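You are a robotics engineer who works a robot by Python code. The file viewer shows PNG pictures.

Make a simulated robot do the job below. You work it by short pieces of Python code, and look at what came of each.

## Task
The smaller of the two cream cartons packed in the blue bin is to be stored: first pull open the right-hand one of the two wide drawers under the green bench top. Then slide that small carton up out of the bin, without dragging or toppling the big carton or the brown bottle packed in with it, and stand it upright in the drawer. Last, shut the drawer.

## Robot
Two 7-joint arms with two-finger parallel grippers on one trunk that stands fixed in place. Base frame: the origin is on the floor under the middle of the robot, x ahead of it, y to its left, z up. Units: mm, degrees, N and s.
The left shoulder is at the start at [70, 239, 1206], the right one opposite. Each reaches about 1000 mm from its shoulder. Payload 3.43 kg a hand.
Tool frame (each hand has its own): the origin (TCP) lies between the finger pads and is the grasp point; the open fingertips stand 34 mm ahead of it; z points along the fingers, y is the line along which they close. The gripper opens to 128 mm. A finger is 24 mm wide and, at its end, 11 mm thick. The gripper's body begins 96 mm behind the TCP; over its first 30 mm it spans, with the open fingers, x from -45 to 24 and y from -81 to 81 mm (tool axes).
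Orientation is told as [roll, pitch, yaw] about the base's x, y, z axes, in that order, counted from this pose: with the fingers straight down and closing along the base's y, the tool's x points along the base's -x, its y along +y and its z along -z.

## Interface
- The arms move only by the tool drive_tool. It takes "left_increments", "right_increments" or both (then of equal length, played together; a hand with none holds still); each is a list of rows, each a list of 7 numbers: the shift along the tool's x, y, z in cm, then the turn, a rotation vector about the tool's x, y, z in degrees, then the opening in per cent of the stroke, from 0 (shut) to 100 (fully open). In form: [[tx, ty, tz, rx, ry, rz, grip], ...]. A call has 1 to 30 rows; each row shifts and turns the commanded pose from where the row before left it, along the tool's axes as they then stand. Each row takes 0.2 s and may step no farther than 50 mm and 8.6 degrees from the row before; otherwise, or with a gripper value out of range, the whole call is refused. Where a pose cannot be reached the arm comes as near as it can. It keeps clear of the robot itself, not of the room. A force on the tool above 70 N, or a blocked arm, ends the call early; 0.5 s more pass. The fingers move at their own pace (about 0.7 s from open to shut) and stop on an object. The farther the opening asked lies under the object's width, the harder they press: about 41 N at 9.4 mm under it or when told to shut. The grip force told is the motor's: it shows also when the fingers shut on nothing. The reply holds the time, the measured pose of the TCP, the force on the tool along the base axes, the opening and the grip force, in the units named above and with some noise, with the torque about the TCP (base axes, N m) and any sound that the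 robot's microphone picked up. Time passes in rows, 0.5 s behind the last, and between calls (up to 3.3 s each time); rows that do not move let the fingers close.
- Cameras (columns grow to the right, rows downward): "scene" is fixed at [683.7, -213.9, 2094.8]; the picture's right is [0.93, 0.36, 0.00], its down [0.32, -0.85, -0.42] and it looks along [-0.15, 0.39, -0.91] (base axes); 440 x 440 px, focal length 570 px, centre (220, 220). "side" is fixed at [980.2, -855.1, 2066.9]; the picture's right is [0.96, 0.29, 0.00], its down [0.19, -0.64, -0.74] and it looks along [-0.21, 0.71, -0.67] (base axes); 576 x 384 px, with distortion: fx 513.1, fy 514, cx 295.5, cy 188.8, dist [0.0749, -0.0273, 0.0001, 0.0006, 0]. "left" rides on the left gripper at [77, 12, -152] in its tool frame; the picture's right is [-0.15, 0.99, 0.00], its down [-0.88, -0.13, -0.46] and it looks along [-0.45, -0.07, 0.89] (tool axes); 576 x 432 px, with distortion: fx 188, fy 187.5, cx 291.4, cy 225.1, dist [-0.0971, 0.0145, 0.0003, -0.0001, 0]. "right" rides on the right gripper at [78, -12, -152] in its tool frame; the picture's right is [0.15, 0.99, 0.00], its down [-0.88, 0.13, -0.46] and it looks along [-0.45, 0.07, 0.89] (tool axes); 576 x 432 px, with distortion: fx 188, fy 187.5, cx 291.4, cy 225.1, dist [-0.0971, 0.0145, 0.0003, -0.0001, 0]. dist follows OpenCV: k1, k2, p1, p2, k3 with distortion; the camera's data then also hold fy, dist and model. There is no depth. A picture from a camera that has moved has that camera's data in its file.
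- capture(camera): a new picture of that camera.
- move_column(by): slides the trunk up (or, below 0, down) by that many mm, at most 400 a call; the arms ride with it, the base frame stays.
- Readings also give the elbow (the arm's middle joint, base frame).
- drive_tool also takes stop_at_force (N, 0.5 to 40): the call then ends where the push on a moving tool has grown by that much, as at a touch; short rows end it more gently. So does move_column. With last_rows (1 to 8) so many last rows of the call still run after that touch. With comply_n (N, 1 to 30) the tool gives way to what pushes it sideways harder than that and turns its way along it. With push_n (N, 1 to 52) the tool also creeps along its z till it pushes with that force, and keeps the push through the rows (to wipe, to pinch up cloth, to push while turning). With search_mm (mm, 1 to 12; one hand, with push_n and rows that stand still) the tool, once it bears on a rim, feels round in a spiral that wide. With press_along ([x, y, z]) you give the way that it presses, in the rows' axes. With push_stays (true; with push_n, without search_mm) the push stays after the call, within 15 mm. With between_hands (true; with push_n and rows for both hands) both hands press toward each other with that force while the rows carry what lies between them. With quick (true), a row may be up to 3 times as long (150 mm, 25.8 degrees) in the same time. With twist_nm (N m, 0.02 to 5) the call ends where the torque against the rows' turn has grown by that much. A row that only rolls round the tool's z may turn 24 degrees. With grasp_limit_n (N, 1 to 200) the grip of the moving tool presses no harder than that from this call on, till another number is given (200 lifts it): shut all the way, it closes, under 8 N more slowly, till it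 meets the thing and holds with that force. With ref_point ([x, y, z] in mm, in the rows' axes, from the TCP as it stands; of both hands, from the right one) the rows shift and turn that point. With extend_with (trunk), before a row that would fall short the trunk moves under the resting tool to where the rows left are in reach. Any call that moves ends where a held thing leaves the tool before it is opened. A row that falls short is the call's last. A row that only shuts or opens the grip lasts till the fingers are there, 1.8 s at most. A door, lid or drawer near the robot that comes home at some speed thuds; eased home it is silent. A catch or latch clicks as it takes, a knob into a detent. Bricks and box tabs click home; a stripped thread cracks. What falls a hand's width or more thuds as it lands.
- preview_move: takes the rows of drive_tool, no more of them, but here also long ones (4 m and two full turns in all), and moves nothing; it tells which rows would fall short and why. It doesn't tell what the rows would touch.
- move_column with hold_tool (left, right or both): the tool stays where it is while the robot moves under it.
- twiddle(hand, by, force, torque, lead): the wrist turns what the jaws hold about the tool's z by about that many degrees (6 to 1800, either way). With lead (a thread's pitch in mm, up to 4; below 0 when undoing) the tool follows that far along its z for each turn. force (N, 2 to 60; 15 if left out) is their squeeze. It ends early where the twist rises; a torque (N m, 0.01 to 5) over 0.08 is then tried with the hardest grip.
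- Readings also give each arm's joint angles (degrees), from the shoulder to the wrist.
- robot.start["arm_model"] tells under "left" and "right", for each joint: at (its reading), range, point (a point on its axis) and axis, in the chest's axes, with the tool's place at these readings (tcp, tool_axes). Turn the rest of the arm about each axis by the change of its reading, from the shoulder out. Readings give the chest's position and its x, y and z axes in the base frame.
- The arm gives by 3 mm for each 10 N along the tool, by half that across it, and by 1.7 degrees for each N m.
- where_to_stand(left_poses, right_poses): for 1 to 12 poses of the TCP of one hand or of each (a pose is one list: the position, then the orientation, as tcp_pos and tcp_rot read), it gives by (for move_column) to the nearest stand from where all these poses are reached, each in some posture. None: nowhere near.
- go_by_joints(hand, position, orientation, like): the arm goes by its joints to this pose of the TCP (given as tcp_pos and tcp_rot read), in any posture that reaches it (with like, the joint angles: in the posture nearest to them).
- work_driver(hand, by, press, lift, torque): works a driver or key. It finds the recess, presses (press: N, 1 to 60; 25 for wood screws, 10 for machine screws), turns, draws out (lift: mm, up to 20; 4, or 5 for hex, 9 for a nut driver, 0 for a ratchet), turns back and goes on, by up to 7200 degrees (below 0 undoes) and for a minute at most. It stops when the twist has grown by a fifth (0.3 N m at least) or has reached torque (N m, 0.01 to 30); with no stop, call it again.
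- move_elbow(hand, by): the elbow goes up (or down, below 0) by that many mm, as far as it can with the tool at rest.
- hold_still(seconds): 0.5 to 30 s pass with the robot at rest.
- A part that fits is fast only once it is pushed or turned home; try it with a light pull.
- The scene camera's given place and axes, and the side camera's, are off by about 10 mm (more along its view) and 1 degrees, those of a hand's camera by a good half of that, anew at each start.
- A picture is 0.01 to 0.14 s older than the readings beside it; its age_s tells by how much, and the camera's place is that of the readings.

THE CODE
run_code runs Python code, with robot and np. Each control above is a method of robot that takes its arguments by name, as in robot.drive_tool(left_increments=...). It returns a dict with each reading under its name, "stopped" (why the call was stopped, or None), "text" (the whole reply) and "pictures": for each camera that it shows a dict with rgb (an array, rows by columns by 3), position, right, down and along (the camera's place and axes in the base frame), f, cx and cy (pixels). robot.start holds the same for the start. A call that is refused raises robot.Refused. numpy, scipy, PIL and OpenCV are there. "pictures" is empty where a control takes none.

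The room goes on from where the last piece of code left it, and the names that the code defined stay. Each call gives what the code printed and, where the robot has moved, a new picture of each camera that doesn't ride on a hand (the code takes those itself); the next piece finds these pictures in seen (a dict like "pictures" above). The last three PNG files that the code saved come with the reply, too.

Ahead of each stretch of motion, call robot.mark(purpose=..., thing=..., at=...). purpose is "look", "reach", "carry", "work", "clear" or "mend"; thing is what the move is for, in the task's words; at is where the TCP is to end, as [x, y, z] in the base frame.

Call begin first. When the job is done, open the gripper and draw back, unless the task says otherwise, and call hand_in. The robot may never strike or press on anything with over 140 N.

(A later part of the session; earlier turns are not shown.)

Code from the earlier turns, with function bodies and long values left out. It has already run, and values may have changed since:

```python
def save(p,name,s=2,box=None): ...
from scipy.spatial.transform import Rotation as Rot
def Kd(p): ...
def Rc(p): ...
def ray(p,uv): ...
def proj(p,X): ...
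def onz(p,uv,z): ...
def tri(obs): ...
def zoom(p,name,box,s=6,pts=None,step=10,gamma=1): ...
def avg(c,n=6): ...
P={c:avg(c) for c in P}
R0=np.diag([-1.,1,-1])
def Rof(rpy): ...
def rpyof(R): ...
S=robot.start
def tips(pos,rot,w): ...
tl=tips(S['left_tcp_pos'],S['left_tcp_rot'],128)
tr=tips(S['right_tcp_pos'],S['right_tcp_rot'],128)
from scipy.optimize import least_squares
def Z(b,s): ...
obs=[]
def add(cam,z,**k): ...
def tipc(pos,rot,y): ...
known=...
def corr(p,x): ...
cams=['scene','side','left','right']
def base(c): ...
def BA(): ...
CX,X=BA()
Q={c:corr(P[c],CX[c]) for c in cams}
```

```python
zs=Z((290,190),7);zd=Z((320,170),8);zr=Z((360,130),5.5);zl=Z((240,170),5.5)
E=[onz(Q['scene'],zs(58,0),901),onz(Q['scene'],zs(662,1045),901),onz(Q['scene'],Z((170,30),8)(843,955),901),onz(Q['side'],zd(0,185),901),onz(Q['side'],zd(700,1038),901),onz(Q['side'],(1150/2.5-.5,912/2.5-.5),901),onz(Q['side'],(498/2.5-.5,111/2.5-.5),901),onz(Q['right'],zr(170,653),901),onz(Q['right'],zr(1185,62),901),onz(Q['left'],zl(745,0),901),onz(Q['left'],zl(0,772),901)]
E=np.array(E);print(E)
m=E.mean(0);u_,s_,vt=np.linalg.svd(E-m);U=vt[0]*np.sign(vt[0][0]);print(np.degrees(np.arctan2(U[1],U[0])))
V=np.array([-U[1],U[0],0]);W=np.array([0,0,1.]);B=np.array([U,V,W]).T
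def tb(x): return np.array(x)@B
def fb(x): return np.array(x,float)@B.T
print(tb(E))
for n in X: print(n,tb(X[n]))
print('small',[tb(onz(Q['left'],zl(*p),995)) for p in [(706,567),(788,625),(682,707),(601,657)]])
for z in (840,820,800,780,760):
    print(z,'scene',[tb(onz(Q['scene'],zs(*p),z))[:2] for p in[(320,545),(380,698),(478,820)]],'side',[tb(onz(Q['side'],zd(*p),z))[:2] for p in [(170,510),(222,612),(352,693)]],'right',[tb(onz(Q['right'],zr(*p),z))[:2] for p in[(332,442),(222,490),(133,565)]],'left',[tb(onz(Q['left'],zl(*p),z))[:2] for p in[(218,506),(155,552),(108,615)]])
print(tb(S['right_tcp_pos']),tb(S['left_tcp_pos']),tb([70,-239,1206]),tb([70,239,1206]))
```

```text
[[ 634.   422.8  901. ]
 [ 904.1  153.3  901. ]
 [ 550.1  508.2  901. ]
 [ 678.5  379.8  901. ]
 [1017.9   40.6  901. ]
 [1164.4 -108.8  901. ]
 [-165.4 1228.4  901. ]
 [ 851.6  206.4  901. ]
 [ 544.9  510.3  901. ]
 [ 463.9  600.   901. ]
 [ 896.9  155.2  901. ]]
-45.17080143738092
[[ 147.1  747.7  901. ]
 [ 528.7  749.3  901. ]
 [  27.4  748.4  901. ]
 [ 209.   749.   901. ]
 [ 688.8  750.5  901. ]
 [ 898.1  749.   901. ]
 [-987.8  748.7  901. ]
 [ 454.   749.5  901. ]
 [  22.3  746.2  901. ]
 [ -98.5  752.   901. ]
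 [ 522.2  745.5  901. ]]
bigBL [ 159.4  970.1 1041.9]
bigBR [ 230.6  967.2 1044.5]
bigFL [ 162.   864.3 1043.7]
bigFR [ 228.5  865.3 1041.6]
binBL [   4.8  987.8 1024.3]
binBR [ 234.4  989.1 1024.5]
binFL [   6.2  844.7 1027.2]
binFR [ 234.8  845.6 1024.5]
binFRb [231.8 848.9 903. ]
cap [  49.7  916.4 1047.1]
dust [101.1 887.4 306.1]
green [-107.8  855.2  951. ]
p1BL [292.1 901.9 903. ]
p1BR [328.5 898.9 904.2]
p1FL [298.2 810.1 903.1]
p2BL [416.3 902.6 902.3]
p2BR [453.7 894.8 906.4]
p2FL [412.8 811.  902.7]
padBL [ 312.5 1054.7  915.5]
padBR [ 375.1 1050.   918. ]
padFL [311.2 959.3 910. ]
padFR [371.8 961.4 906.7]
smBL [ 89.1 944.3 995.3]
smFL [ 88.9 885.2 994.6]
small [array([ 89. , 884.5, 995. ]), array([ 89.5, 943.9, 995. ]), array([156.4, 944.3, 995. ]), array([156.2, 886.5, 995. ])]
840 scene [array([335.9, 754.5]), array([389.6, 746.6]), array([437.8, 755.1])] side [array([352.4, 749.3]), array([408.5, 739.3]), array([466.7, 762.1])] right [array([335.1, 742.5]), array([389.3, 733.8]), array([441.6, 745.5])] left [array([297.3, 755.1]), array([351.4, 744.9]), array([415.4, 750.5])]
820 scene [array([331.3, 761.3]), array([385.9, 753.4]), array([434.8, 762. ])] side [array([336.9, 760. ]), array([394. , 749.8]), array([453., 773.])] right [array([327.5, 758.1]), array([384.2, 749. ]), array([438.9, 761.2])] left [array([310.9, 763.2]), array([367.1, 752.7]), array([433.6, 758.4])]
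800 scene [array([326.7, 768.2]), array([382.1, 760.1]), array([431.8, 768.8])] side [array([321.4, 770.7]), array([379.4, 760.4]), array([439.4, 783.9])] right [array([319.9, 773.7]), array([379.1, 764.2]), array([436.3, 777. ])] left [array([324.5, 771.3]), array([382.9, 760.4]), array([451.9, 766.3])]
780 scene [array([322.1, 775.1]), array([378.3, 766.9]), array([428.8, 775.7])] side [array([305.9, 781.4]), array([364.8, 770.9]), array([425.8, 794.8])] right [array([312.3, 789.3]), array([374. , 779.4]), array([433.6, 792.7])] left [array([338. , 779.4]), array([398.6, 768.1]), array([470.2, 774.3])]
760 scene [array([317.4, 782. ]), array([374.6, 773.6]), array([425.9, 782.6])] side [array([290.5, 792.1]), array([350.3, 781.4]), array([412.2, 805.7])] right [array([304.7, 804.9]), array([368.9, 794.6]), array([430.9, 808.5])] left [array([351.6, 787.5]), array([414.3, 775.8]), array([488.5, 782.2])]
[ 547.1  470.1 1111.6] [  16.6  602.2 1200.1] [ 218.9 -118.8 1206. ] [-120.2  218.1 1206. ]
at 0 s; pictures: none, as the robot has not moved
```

```python
print('cabinet floor',[onz(Q['right'],(u/2,v/2),0) for u,v in[(463,342),(322,175)]],[onz(Q['left'],(u/2,v/2),0) for u,v in[(394,448),(250,360)]])
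print('estop',tri([(Q['right'],(130/2,490/2)),(Q['left'],(152/2,663/2))]))
def onv(p,uv,v):
    o,d=ray(p,uv); return tb(o+d*(v-o@V)/(d@V))
for v in (785,795): print('drawer bottom',[onv(Q['right'],zr(*p),v) for p in[(440,352),(662,213),(915,68),(925,55)]])
print('top underside',onv(Q['right'],zr(600,335),749))
from scipy.spatial.transform import Slerp
from scipy.interpolate import CubicSpline
last=dict(S)
cmd={h:[np.array(S[h+'_tcp_pos'],float),Rof(S[h+'_tcp_rot']),100.] for h in('left','right')}
def ease(n,a=.25):
    t=np.linspace(0,1,2001);v=np.minimum(1,np.minimum(t,1-t)/a);s=np.cumsum(v);s=(s-s[0])/(s[-1]-s[0])
    return np.interp(np.arange(1,n+1)/n,t,s)
def path(st,p,R,g,n,via=(),a=.25,rs=(0,1),gs=(0,1)):
    from math import comb
    C=[st[0],*[np.array(v,float) for v in via],np.array(p,float)];k=len(C)-1
    sl=Slerp([0,1],Rot.from_matrix([st[1],R]));f=lambda s,r:float(np.clip((s-r[0])/(r[1]-r[0]),0,1))
    return [[sum(comb(k,i)*s**i*(1-s)**(k-i)*C[i] for i in range(k+1)),sl(f(s,rs)).as_matrix(),st[2]+(g-st[2])*f(s,gs)] for s in ease(n,a)]
def rows(st,ps):
    out=[];p,R=st[0],st[1]
    for q,Rn,g in ps:
        out.append([*(R.T@(q-p)/10),*Rot.from_matrix(R.T@Rn).as_rotvec(degrees=True),float(np.clip(g,0,100))]);p,R=q,Rn
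    o=np.array(out);print('n',len(o),'max step mm',np.linalg.norm(o[:,:3],axis=1).max().round(2)*10,'deg',np.linalg.norm(o[:,3:6],axis=1).max().round(1))
    return o.tolist()
def Rzy(z,y):
    z=np.array(z,float);z/=np.linalg.norm(z);y=np.array(y,float);y=y-z*(y@z);y/=np.linalg.norm(y);return np.array([np.cross(y,z),y,z]).T
for pit in (0,15):
    Rh=Rzy(V*np.cos(np.radians(pit))-W*np.sin(np.radians(pit)),W)
    ps=path(cmd['right'],fb([381,650,803]),Rh,45,20,via=[fb([430,520,830])],rs=(0,.95))
    ps2=ps+[[fb([381,745,802]),Rh,45],[fb([381,650,802]),Rh,45],[fb([381,550,802]),Rh,45],[fb([381,450,802]),Rh,45]]
    print(robot.preview_move(right_increments=rows(cmd['right'],ps2))['text'])
```

```text
cabinet floor [array([ 930.6, -430.5,    0. ]), array([ 478.5, -876. ,    0. ])] [array([ 926. , -453.6,    0. ]), array([ 476.4, -911.2,    0. ])]
estop (array([ 911.3, -531.3,  969.4]), [1.3, 1.3])
drawer bottom [array([238. , 785. , 767.3]), array([105.7, 785. , 765.5]), array([-26.4, 785. , 772.4]), array([-37. , 785. , 767.4])]
drawer bottom [array([231.1, 795. , 754. ]), array([ 95.3, 795. , 752.2]), array([-40.4, 795. , 759.2]), array([-51.2, 795. , 754.1])]
top underside [221.3 749.  864.7]
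n 24 max step mm 100.0 deg 6.9
every row is in reach
n 24 max step mm 100.0 deg 6.0
every row is in reach
at 0 s; pictures: scene, side
```

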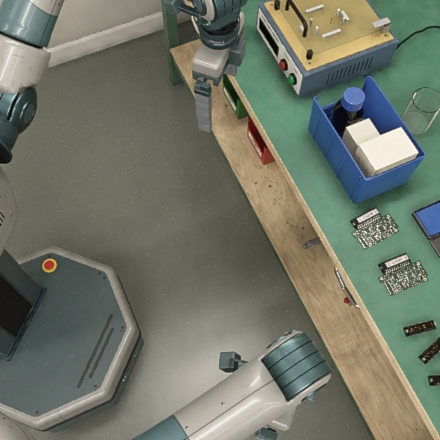

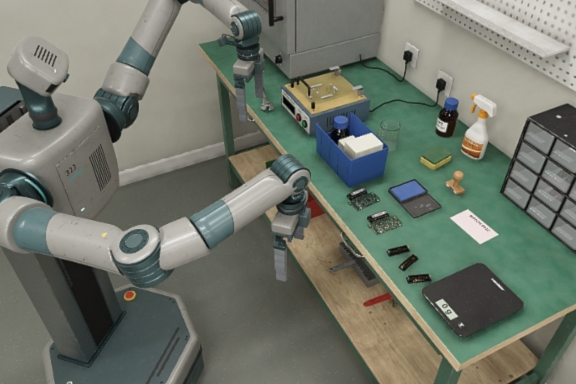

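```python
def show(r,hs=('left','right')):
    print('t',r['t'],'stopped',r['stopped'])
    for h in hs:
        if h+'_tcp_pos' in r: print(h,'bench',tb(r[h+'_tcp_pos']),'rot',r[h+'_tcp_rot'],'F(b)',tb(r[h+'_ft_force']),'T',r[h+'_wrist_torque'],'w',r[h+'_grip_width'],'gf',r[h+'_grip_force'],'\n   q',r[h+'_joint angles'],'elbow(b)',tb(r[h+'_elbow']))
    for k in r:
        if not k.startswith(('left_','right_')) and k not in('text','pictures','t','stopped','chest axes'): print(k,r[k])
def go(left=None,right=None,**kw):
    global last
    a={}
    for h,ps in(('left',left),('right',right)):
        if ps: a[h+'_increments']=rows(cmd[h],ps)
    r=robot.drive_tool(**a,**kw);last=r
    for h,ps in(('left',left),('right',right)):
        if ps:
            cmd[h]=list(ps[-1])
            if r['stopped'] or 'comply_n' in kw or 'push_n' in kw: cmd[h]=[np.array(r[h+'_tcp_pos'],float),Rof(r[h+'_tcp_rot']),ps[-1][2]]
    show(r);return r
Rh=Rzy(V,W)
tgt=fb([381,675,803])
robot.mark(purpose='reach',thing='right-hand drawer handle',at=fb([381,745,802]).tolist())
r=go(right=path(cmd['right'],tgt,Rh,45,18,via=[fb([410,520,830])],rs=(0,.97)))
P['right_1']=avg('right')
zoom(P['right_1'],'a.png',(0,0,576,432),2.2,step=50,gamma=.8)
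```

```text
n 18 max step mm 39.7 deg 7.5
t 4.4 stopped None
left bench [  16.4  602.4 1199.9] rot [-0.1, 0.2, 0.0] F(b) [ 0.1 -0.6 -0.2] T [0.0, 0.01, 0.0] w 128.1 gf 0.2 
   q [-9.1, 126.5, 21.9, 116.2, 126.6, -82.8, 34.0] elbow(b) [-309.6  507.6 1463.3]
right bench [382.3 676.4 803.3] rot [90.3, 0.0, -45.1] F(b) [ 0.1  0.4 -0.6] T [0.01, 0.0, 0.0] w 59.7 gf 0.1 
   q [36.4, -3.1, -54.8, 57.0, -143.4, -7.5, -99.1] elbow(b) [371.  107.5 875.5]
right joints allow a turn about the tool's z of [290.0, -90.0]
trunk travel left (down, up) [-686.0, 254.0]
chest position [3.8, 3.1, 1205.2]
at 4 s; pictures: scene, side, a.png
```

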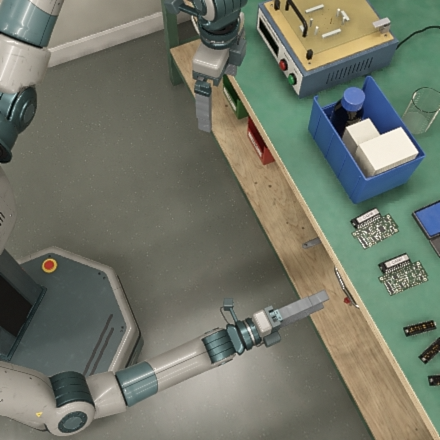

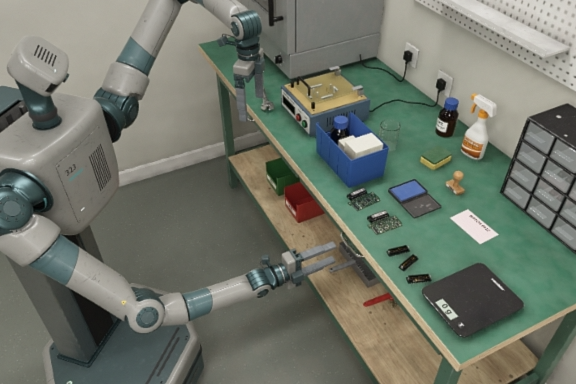

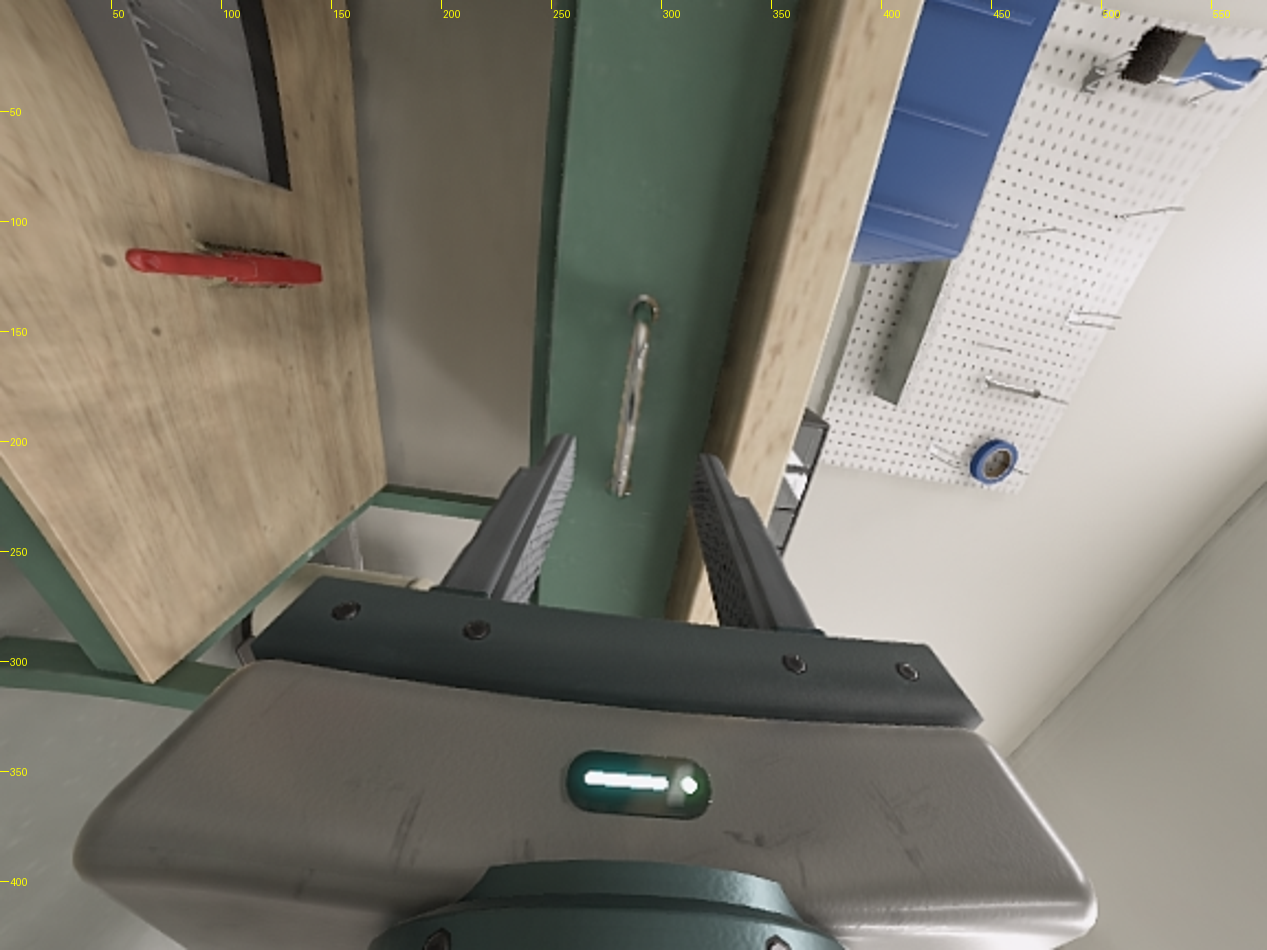

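```python
P['scene_1']=avg('scene');P['side_1']=avg('side')
q=corr(P['right_1'],CX['right']);z1=Z((0,0),2.2)
for v in (780,790,800): print(v,'feet',[onv(q,z1(*p),v) for p in[(644,308),(621,487)]],'bottom',[onv(q,z1(*p),v) for p in[(574,5),(556,250),(545,440)]])
for v in (750,760): print('mid',onv(q,z1(630,415),v))
print('edge top',[onv(q,z1(*p),749) for p in[(922,5),(852,260),(780,500)]],'edge under',[onv(q,z1(*p),749) for p in[(852,5),(782,300)]])
zoom(P['right_1'],'a.png',(190,110,390,310),6,gamma=.8)
tr=tips(last['right_tcp_pos'],last['right_tcp_rot'],last['right_grip_width'])
zoom(P['scene_1'],'b.png',(240,255,370,355),9,pts=proj(Q['scene'],tr))
zoom(P['side_1'],'c.png',(265,215,375,300),10,pts=proj(Q['side'],tr))
```

```text
780 feet [array([308.7, 780. , 793.2]), array([426.2, 780. , 794.6])] bottom [array([173.1, 780. , 738.8]), array([284.9, 780. , 739.8]), array([399. , 780. , 740.1])]
790 feet [array([309. , 790. , 793.3]), array([431. , 790. , 794.8])] bottom [array([168.2, 790. , 736.8]), array([284.3, 790. , 737.9]), array([402.8, 790. , 738.2])]
800 feet [array([309.3, 800. , 793.4]), array([435.8, 800. , 795. ])] bottom [array([163.4, 800. , 734.8]), array([283.7, 800. , 735.9]), array([406.6, 800. , 736.3])]
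mid [365.5 750.  793.5]
mid [368.3 760.  793.6]
edge top [array([162.4, 749. , 892.1]), array([267. , 749. , 893.2]), array([405.5, 749. , 894.8])] edge under [array([168.3, 749. , 862. ]), array([292.3, 749. , 862.6])]
at 4 s; pictures: a.png, b.png, c.png
```

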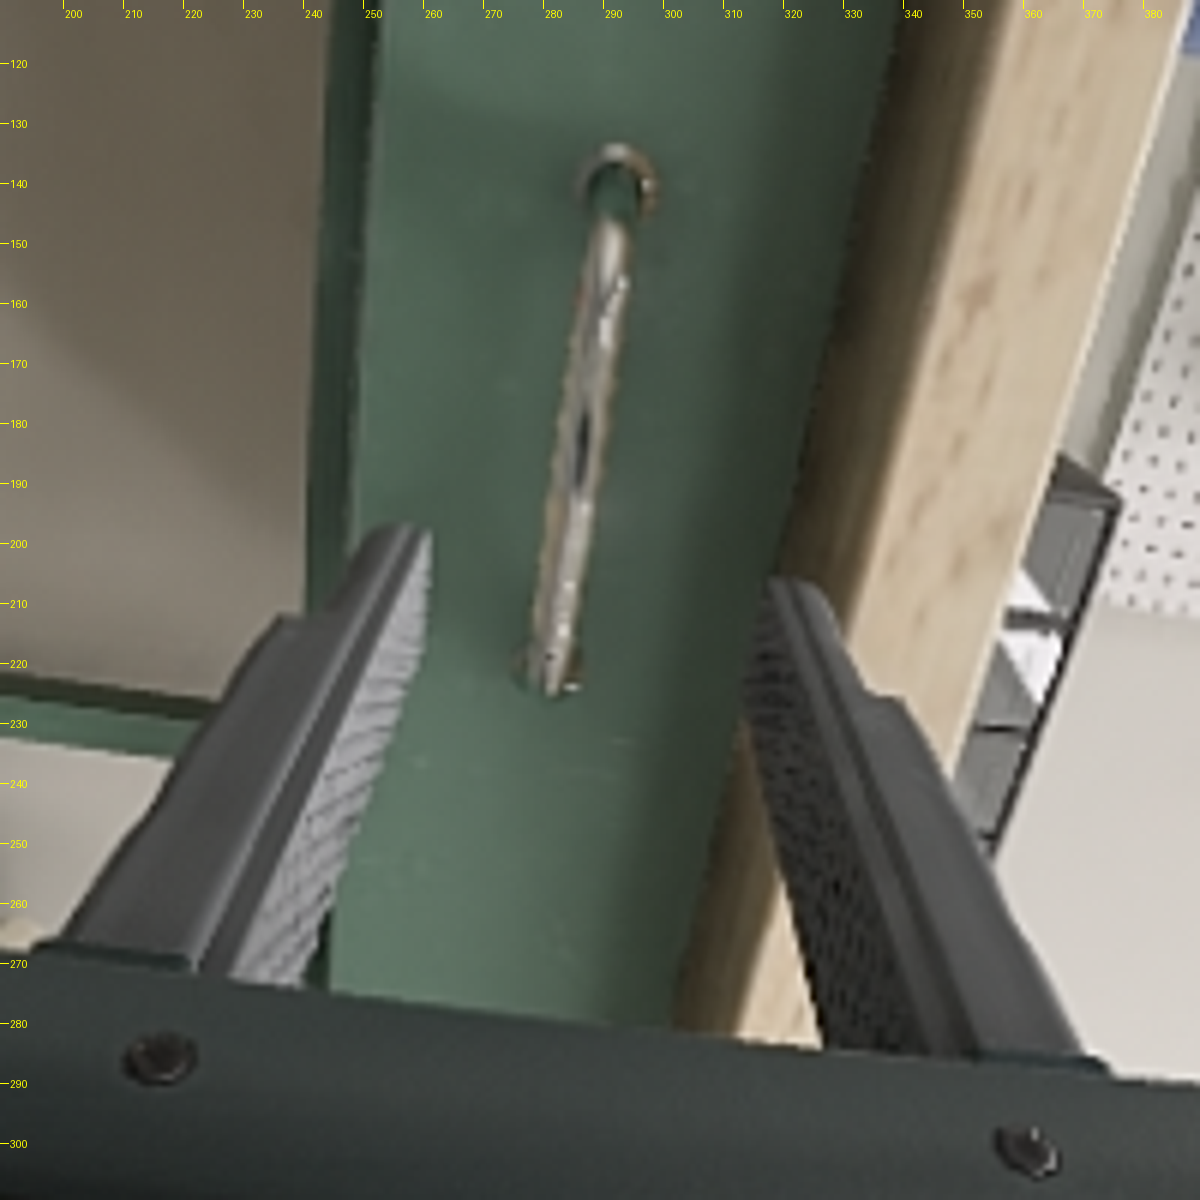

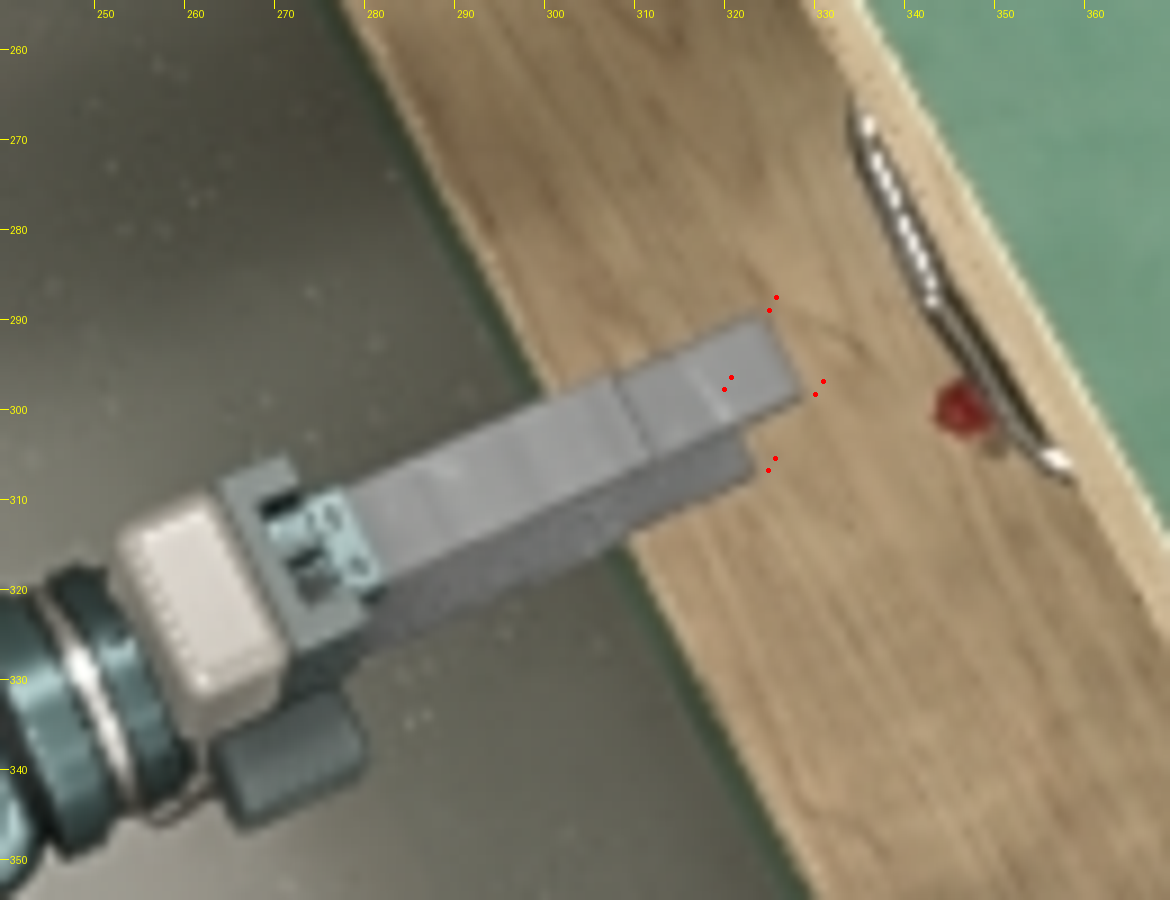

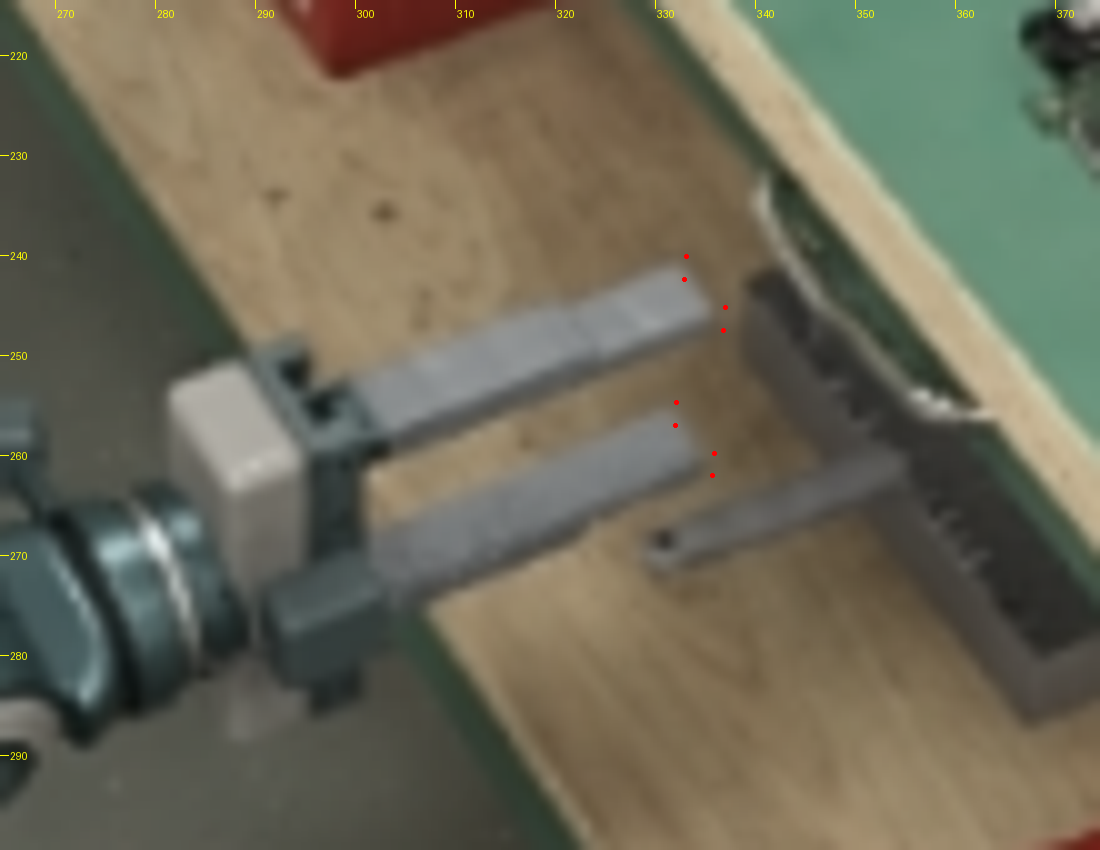

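```python
pr,rr,w=last['right_tcp_pos'],last['right_tcp_rot'],last['right_grip_width']
def tp(pos,rot,v): return np.array(pos)+Rof(rot)@np.array(v,float)
known['R1o']=tp(pr,rr,[0,w/2+8,33]);known['R1i']=tp(pr,rr,[-11,-w/2,33]);known['R1a']=tp(pr,rr,[11,-w/2,33]);known['R1b']=tp(pr,rr,[11,w/2,33])
add('scene_1',Z((240,255),9),R1o=(779,350),R1i=(756,470))
add('side_1',Z((265,215),10),R1o=(692,282),R1i=(702,455),knot=(385,211),knot2=(275,196))
add('right_1',Z((190,110),6),R1a=(430,530),R1b=(768,578))
add('right_1',z1,binFR=(962,255),brush=(128,260))
add('right',zr,knot=(486,47),brush=(76,360))
add('left',zl,brush=(345,295))
obs.append(('side','brush',(909/2.5-.5,760/2.5-.5)))
pl,rl=S['left_tcp_pos'],S['left_tcp_rot']
known['L0b']=tp(pl,rl,[11,64,33]);known['L0a']=tp(pl,rl,[11,-64,33])
add('left',zl,L0b=(653,188)); obs.append(('left','L0a',(467/2-.5,439/2-.5)))
CX,X=BA()
for c in cams: print(c,np.round(CX[c],2).tolist())
for n in ['smFL','smBL','bigFL','binFR','binBR','binFRb','cap','p1FL']: print(n,tb(X[n]))
Q={c:corr(P[c],CX[base(c)]) for c in P};q=Q['right_1']
for v in (780,790,800): print(v,'feet',[onv(q,z1(*p),v) for p in[(644,308),(621,487)]])
for z in (798,793):print(z,'scene',[tb(onz(Q['scene'],zs(*p),z))[:2] for p in[(320,545),(384,696),(478,820)]],'side',[tb(onz(Q['side'],zd(*p),z))[:2] for p in [(170,510),(222,612),(352,693)]],'right',[tb(onz(Q['right'],zr(*p),z))[:2] for p in[(332,442),(222,490),(133,565)]])
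print([tb(onz(Q['scene'],zs(58,0),z)) for z in (895,900)],[onv(q,z1(*p),753) for p in[(922,5),(852,260),(780,500)]])
# finger profile in tool axes
def ontool(q,uv,pos,rot,x):
    o,d=ray(q,uv);R=Rof(rot);o=R.T@(o-pos);d=R.T@d;return o+d*(x-o[0])/d[0]
z6=Z((190,110),6)
print([ontool(q,z6(*p),pr,rr,12) for p in[(768,578),(815,585),(868,695),(900,700),(1080,1055),(900,1048),(385,525),(320,615),(280,618),(62,938),(228,975)]])
```

```text
rms 0.2269723363640949 []
scene [-11.33, 0.75, 21.51, -0.56, 0.55, 0.03]
side [0.62, -0.95, 6.16, -0.15, -0.52, -0.81]
left [-4.47, -13.17, 5.79, -0.47, 0.14, -0.51]
right [4.56, 2.14, -1.29, 0.16, 0.0, -0.22]
smFL [ 86.3 888.8 991.3]
smBL [ 86.4 948.3 992.4]
bigFL [ 160.1  867.2 1041.4]
binFR [ 234.3  848.3 1022.8]
binBR [ 231.8  994.  1021.3]
binFRb [230.6 852.4 900.6]
cap [  47.   919.7 1044.6]
p1FL [297.2 813.8 901.1]
780 feet [array([312.1, 780. , 797.6]), array([428.5, 780. , 799.3])]
790 feet [array([312.5, 790. , 797.7]), array([433.3, 790. , 799.5])]
800 feet [array([312.8, 800. , 797.8]), array([438.2, 800. , 799.7])]
798 scene [array([326. , 772.3]), array([381.5, 765.9]), array([431.3, 773.3])] side [array([321.8, 773.5]), array([379.8, 763.2]), array([440., 787.])] right [array([318.9, 777.9]), array([378. , 768.7]), array([435. , 781.7])]
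793 scene [array([324.9, 774.1]), array([380.5, 767.6]), array([430.6, 775. ])] side [array([318. , 776.2]), array([376.2, 765.9]), array([436.6, 789.8])] right [array([317. , 781.8]), array([376.7, 772.5]), array([434.3, 785.6])]
[array([144.5, 752.1, 895. ]), array([146.5, 750.3, 900. ])] [array([164.9, 753. , 896.7]), array([270. , 753. , 898.1]), array([409.4, 753. , 900.2])]
[array([12. , 29.7, 31.4]), array([12. , 38.2, 31.4]), array([ 12. ,  39.1, -11.3]), array([ 12. ,  43.9, -11.4]), array([ 12. ,  45. , -81.1]), array([ 12. ,  27.6, -82.5]), array([ 12. , -37.7,  30.3]), array([ 12. , -39.4, -10. ]), array([ 12. , -44.3, -12.7]), array([ 12. , -44.8, -81.6]), array([ 12. , -30.1, -83.3])]
at 4 s; pictures: none, as the robot has not moved
```

```python
g0=fb([377,755,798])
robot.mark(purpose='reach',thing='right-hand drawer handle',at=g0.tolist())
ps=path(cmd['right'],g0,Rh,22,7,a=.4)
ps+=[[g0,Rh,0]]
r=go(right=ps)
P['right_2']=avg('right',3)
zoom(P['right_2'],'a.png',(170,60,410,300),5,gamma=.8)
```

```text
n 8 max step mm 19.099999999999998 deg 0.0
t 6.4 stopped None
left bench [  16.8  602.3 1199.9] rot [-0.1, 0.2, 0.0] F(b) [-0.1 -0.   0.1] T [-0.01, -0.01, 0.01] w 128.1 gf 0.1 
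   q [-9.1, 126.5, 21.9, 116.2, 126.6, -82.7, 34.1] elbow(b) [-311.2  508.  1461.3]
right bench [378.9 749.3 797.9] rot [90.3, 0.0, -45.0] F(b) [-0.6 -0.6 -0.6] T [0.04, 0.01, 0.0] w 29.1 gf 0.1 
   q [51.6, -18.8, -72.6, 16.1, -143.3, -27.8, -78.0] elbow(b) [321.9 224.4 969.8]
right hand out of reach, approached as far as the arm can row 6 (row 6: the arm is stretched; short by 4.0 mm and 0.0 degrees)
right joints allow a turn about the tool's z of [250.0, -10.0]
trunk travel left (down, up) [-686.0, 254.0]
chest position [4.2, 3.4, 1205.2]
at 6 s; pictures: scene, side, a.png
```

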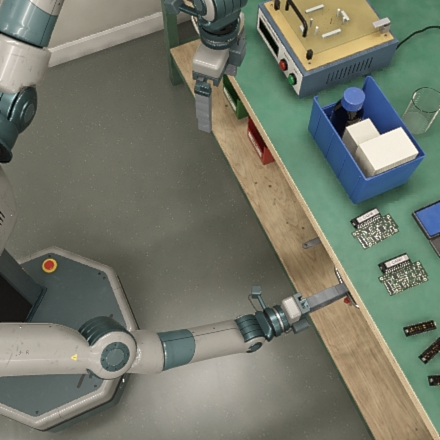

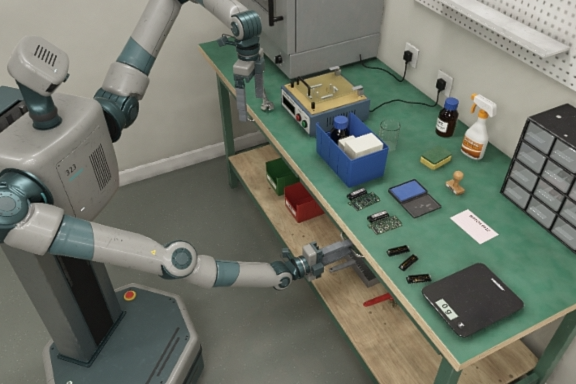

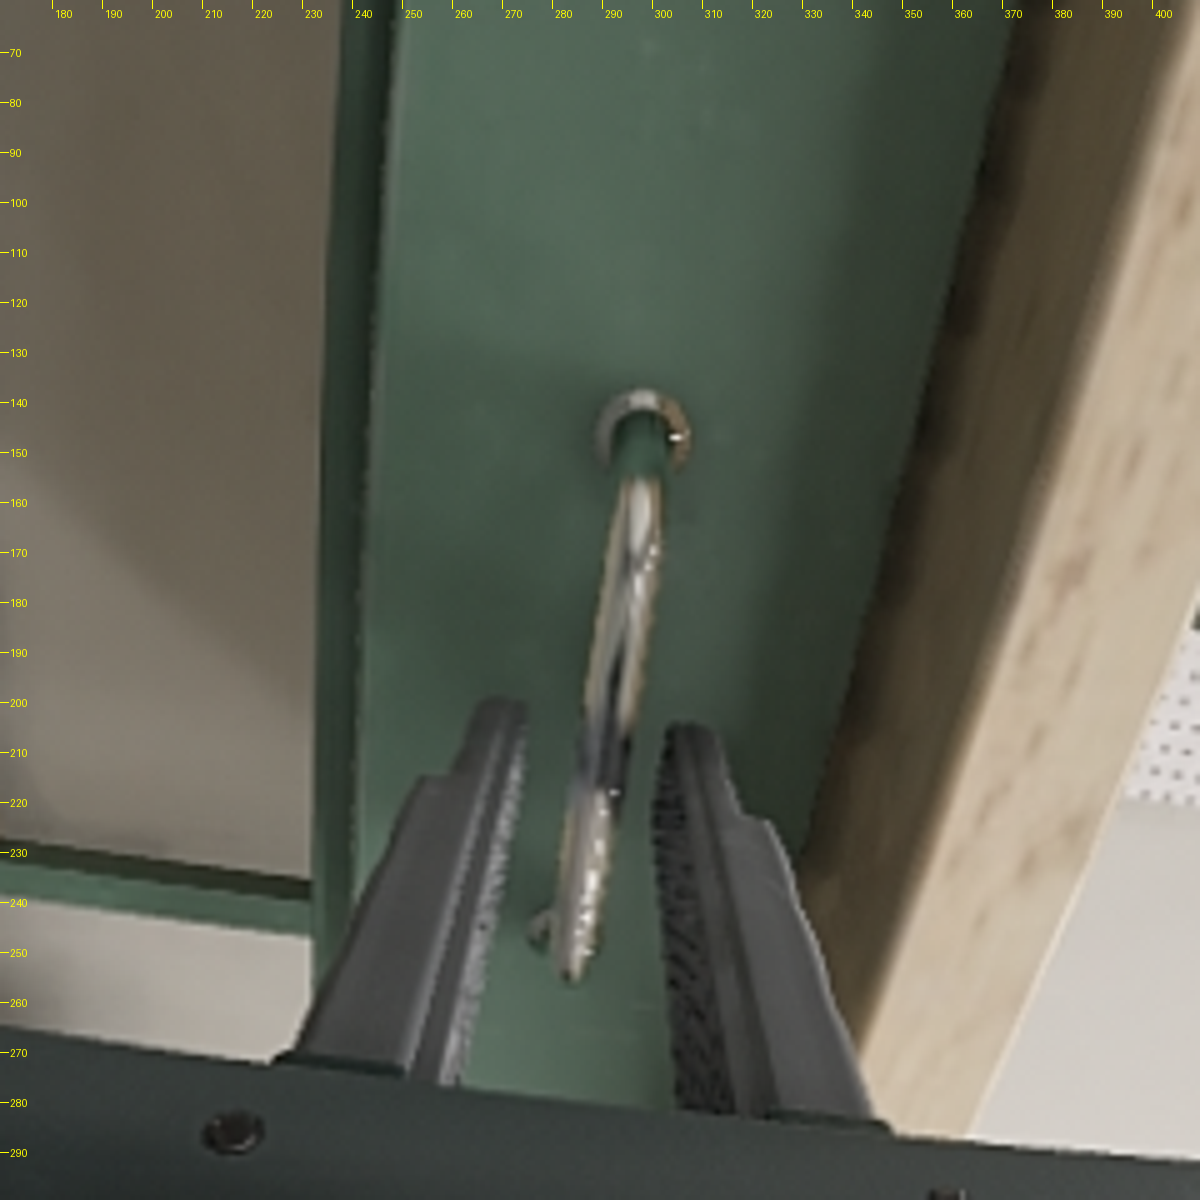

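```python
q2=corr(P['right_2'],CX['right']);z2=Z((170,60),5)
print('foot',tb(tri([(Q['right_1'],z6(616,188)),(q2,z2(643,434))])[0]))
cmd['right']=[np.array(last['right_tcp_pos'],float),Rh,22]
robot.mark(purpose='reach',thing='right-hand drawer handle',at=cmd['right'][0].tolist())
r=go(right=[[cmd['right'][0],Rh,0]])
home=np.array(r['right_tcp_pos'])
```

```text
foot [312.9 769.3 797.8]
n 1 max step mm 0.0 deg 0.0
t 7.0 stopped None
left bench [  16.2  602.3 1199.9] rot [-0.1, 0.2, 0.0] F(b) [-0.6  0.6  0.4] T [-0.02, 0.03, 0.01] w 128.1 gf 0.0 
   q [-9.1, 126.5, 21.9, 116.2, 126.6, -82.7, 34.1] elbow(b) [-310.1  506.1 1461.3]
right bench [379.3 749.8 799.1] rot [90.3, 0.0, -45.0] F(b) [-0.2 -1.1  2.4] T [0.04, -0.04, 0.0] w 10.9 gf 40.9 
   q [51.6, -18.6, -72.5, 16.5, -143.2, -27.5, -78.1] elbow(b) [323.9 220.3 965.1]
right joints allow a turn about the tool's z of [250.0, -10.0]
trunk travel left (down, up) [-686.0, 254.0]
chest position [3.7, 3.4, 1205.3]
at 7 s; pictures: scene, side
```

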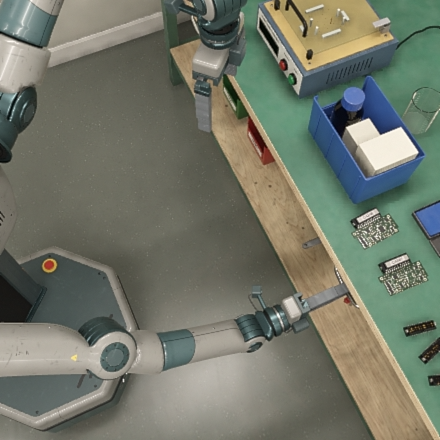

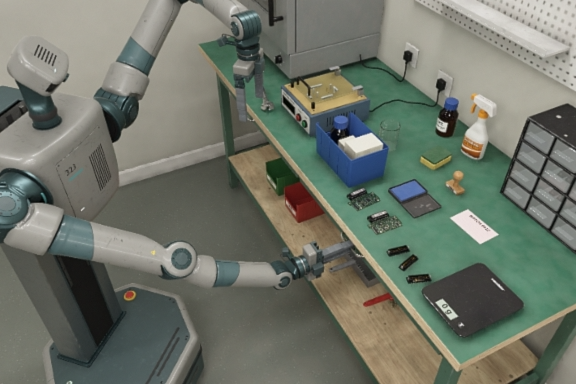

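```python
tg=cmd['right'][0]-255*V
ps=path(cmd['right'],tg,Rh,0,18,a=.3)
print(robot.preview_move(right_increments=rows(cmd['right'],ps))['text'])
robot.mark(purpose='work',thing='right-hand drawer',at=tg.tolist())
r=go(right=ps,comply_n=10)
P['scene_3']=avg('scene');P['side_3']=avg('side');P['left_3']=avg('left');P['right_3']=avg('right',3)
zoom(P['scene_3'],'a.png',(100,60,440,440),3,step=20)
zoom(P['left_3'],'b.png',(150,30,530,330),3.2,step=20,gamma=.8)
zoom(P['right_3'],'c.png',(170,60,410,300),4,gamma=.8)
```

```text
n 18 max step mm 20.2 deg 0.0
every row is in reach
n 18 max step mm 20.2 deg 0.0
t 11.0 stopped None
left bench [  16.5  602.9 1199.6] rot [-0.1, 0.2, 0.0] F(b) [ 0.1  0.4 -0.2] T [-0.04, 0.0, 0.02] w 128.1 gf 0.0 
   q [-9.2, 126.4, 21.9, 116.1, 126.6, -82.8, 33.9] elbow(b) [-308.8  506.9 1461. ]
right bench [379.4 496.3 797.8] rot [90.0, -0.1, -45.1] F(b) [2.5 7.1 1.2] T [0.11, -0.08, -0.12] w 10.9 gf 41.2 
   q [14.3, 12.8, -43.7, 93.3, -143.8, 4.7, -107.2] elbow(b) [361.6 -80.5 804. ]
right joints allow a turn about the tool's z of [150.0, -80.0]
trunk travel left (down, up) [-686.0, 254.0]
chest position [3.8, 2.7, 1205.2]
at 11 s; pictures: scene, side, a.png, b.png, c.png
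```

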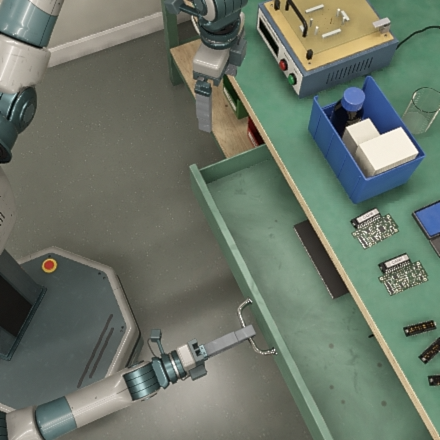

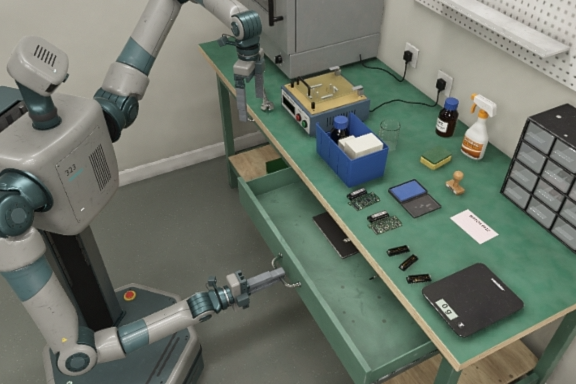

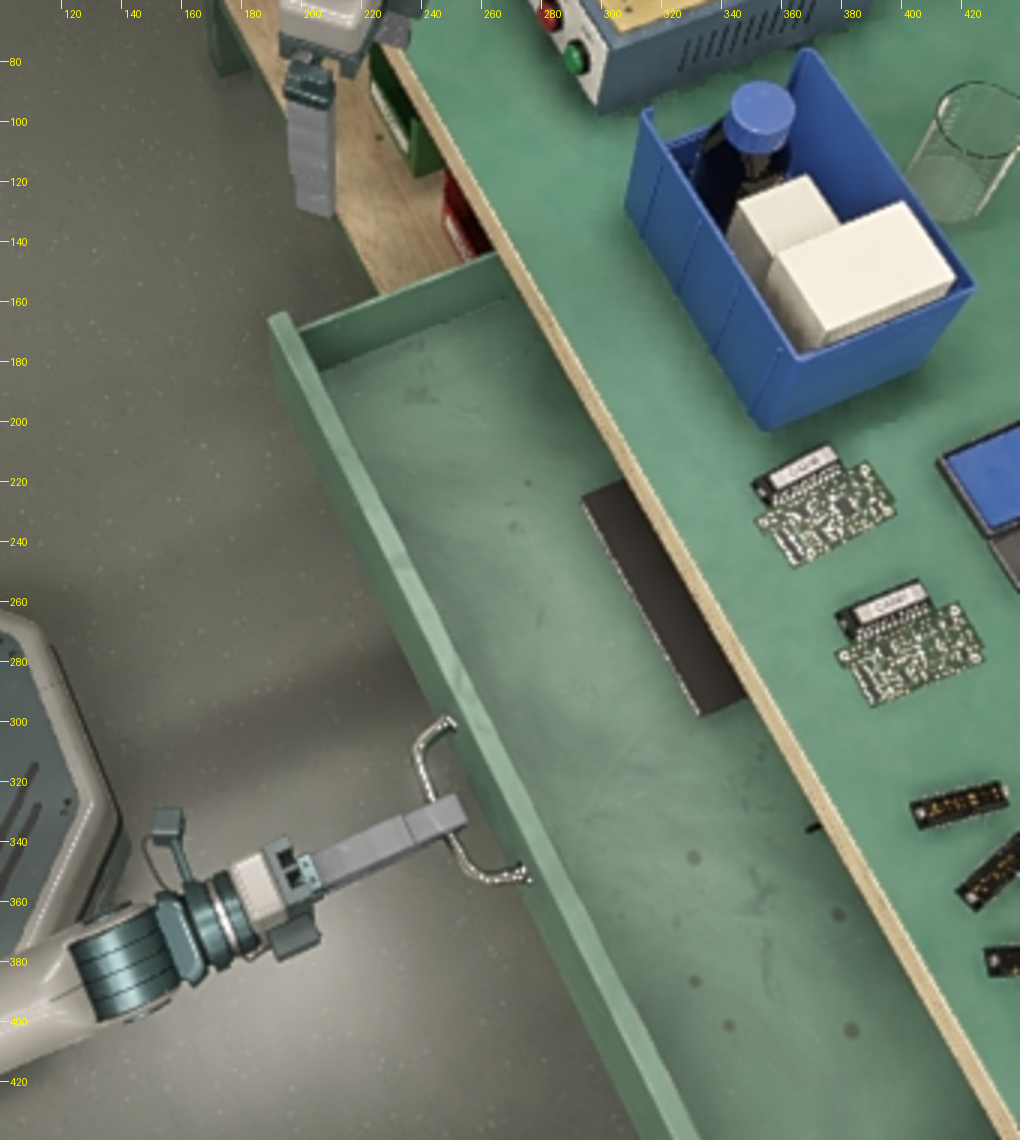

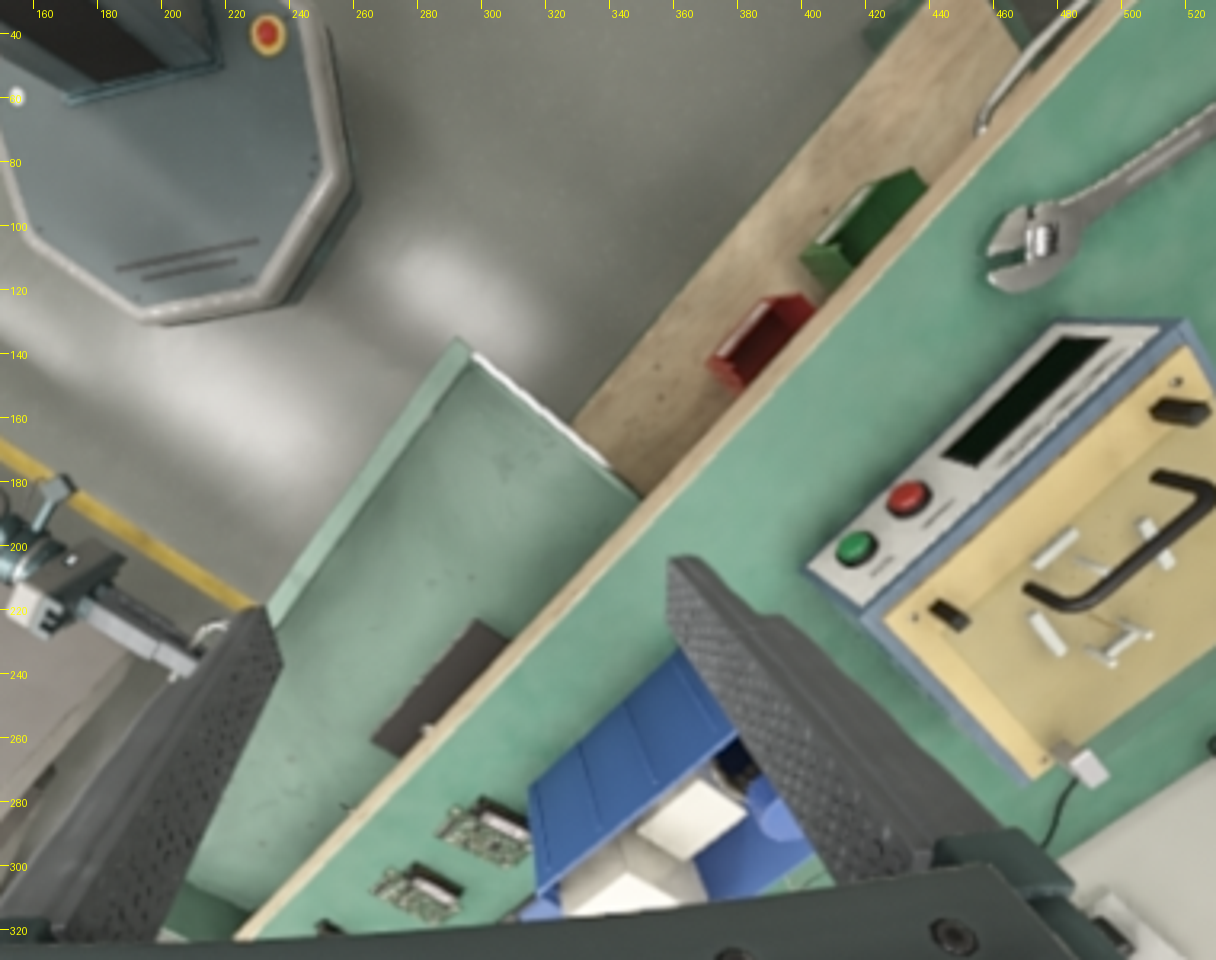

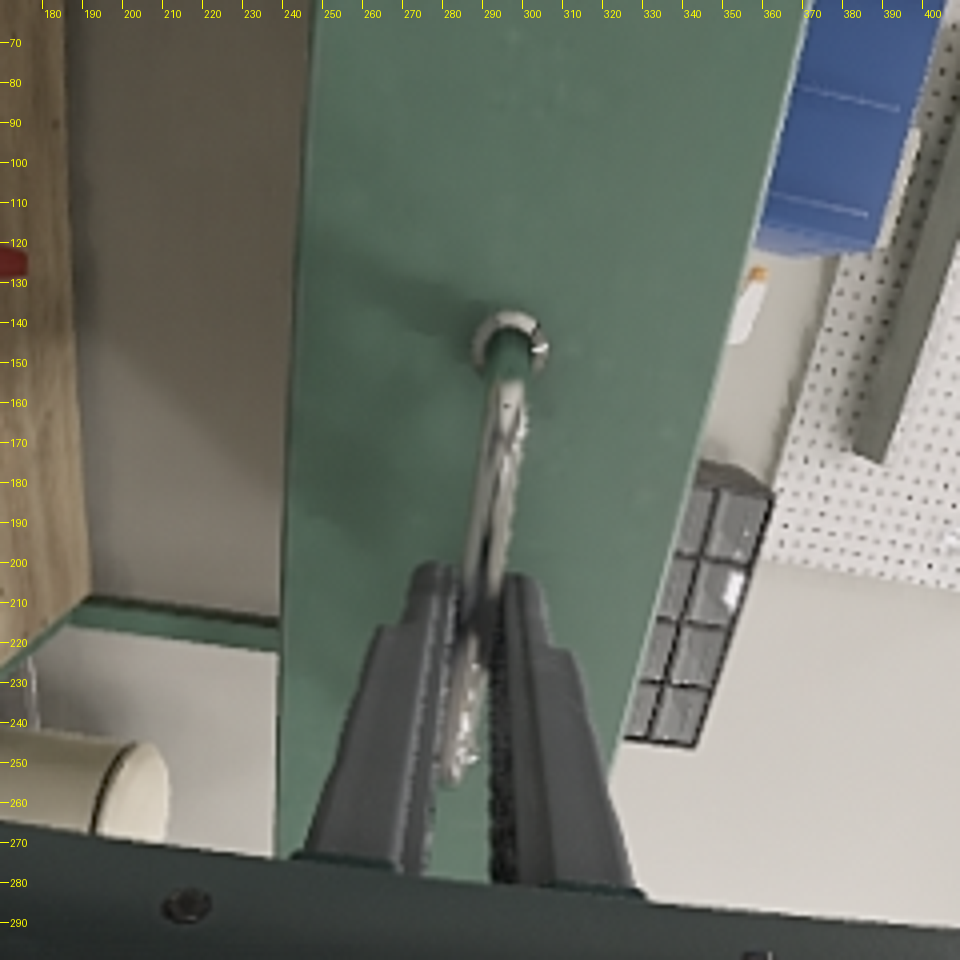

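```python
z3=Z((100,60),3);z4=Z((150,30),3.2)
add('scene_3',z3,nbL=(583,498),nbR=(700,714),dFo=(269,319),dFi=(287,312),spot=(528,483),spot2=(514,527),pen=(808,830))
add('left_3',z4,nbL=(477,620),nbR=(372,741),dFo=(457,337),dFi=(473,350),spot=(472,577),spot2=(432,586),pen=(340,804))
CX,X=BA();Q={c:corr(P[c],CX[base(c)]) for c in P}
for c in cams: print(c,np.round(CX[c],2).tolist())
for n in ['nbL','nbR','dFo','dFi','spot','spot2','pen','smFL','smBL','bigFL','binFR','binBR','cap']: print(n,tb(X[n]))
print('small',[tb(onz(Q['left'],zl(*p),992)) for p in [(706,567),(788,625),(682,707),(601,657)]])
Rl=Rzy(-W,V)
for Rl_ in (Rzy(-W,V),Rzy(-W,-V)):
    ps=path(cmd['left'],fb([120,918,1110]),Rl_,62,16,via=[fb([110,900,1200])])
    ps+=[[fb(p),Rl_,60] for p in[(120,918,1050),(120,918,985),(120,918,1060),(120,918,1140),(115,800,1150),(110,660,1100),(110,660,950),(110,660,830)]]
    print(robot.preview_move(left_increments=rows(cmd['left'],ps))['text'])
zoom(P['side_3'],'a.png',(220,150,460,384),5,step=20)
```

```text
rms 0.2252132326602261 []
scene [-11.92, 0.91, 21.9, -0.55, 0.58, 0.04]
side [0.54, -1.04, 6.2, -0.16, -0.51, -0.81]
left [-4.38, -13.1, 5.67, -0.45, 0.12, -0.52]
right [4.58, 2.15, -1.29, 0.16, -0.0, -0.22]
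nbL [172.6 748.5 748.5]
nbR [380.2 746.5 752.6]
dFo [-43.6 555.1 845. ]
dFi [-43.6 570.8 845.4]
spot [138.1 714.6 740.3]
spot2 [171.2 684.8 744.4]
pen [496.7 776.9 751.3]
smFL [ 86.3 888.9 991.2]
smBL [ 86.3 948.4 992.3]
bigFL [ 160.1  867.3 1041.3]
binFR [ 234.3  848.3 1022.7]
binBR [ 231.8  994.1 1021.2]
cap [  47.   919.8 1044.5]
small [array([ 86.2, 887.3, 992. ]), array([ 86.7, 947.8, 992. ]), array([154.7, 948.7, 992. ]), array([154.4, 889.7, 992. ])]
n 24 max step mm 150.0 deg 3.8
left hand would fall short: row 18 (row 18: joint 1, 2 at its end (1 is at the shoulder); short by 22.0 mm and 0.0 degrees; another posture of the arm reaches the last pose; with extend_with the robot looks for a place from which the rows are in reach)
n 24 max step mm 150.0 deg 11.2
left hand would fall short: row 18 (row 18: joint 1, 2 at its end (1 is at the shoulder); short by 22.0 mm and 0.0 degrees; another posture of the arm reaches the last pose; with extend_with the robot looks for a place from which the rows are in reach)
at 11 s; pictures: scene, side, a.png
```

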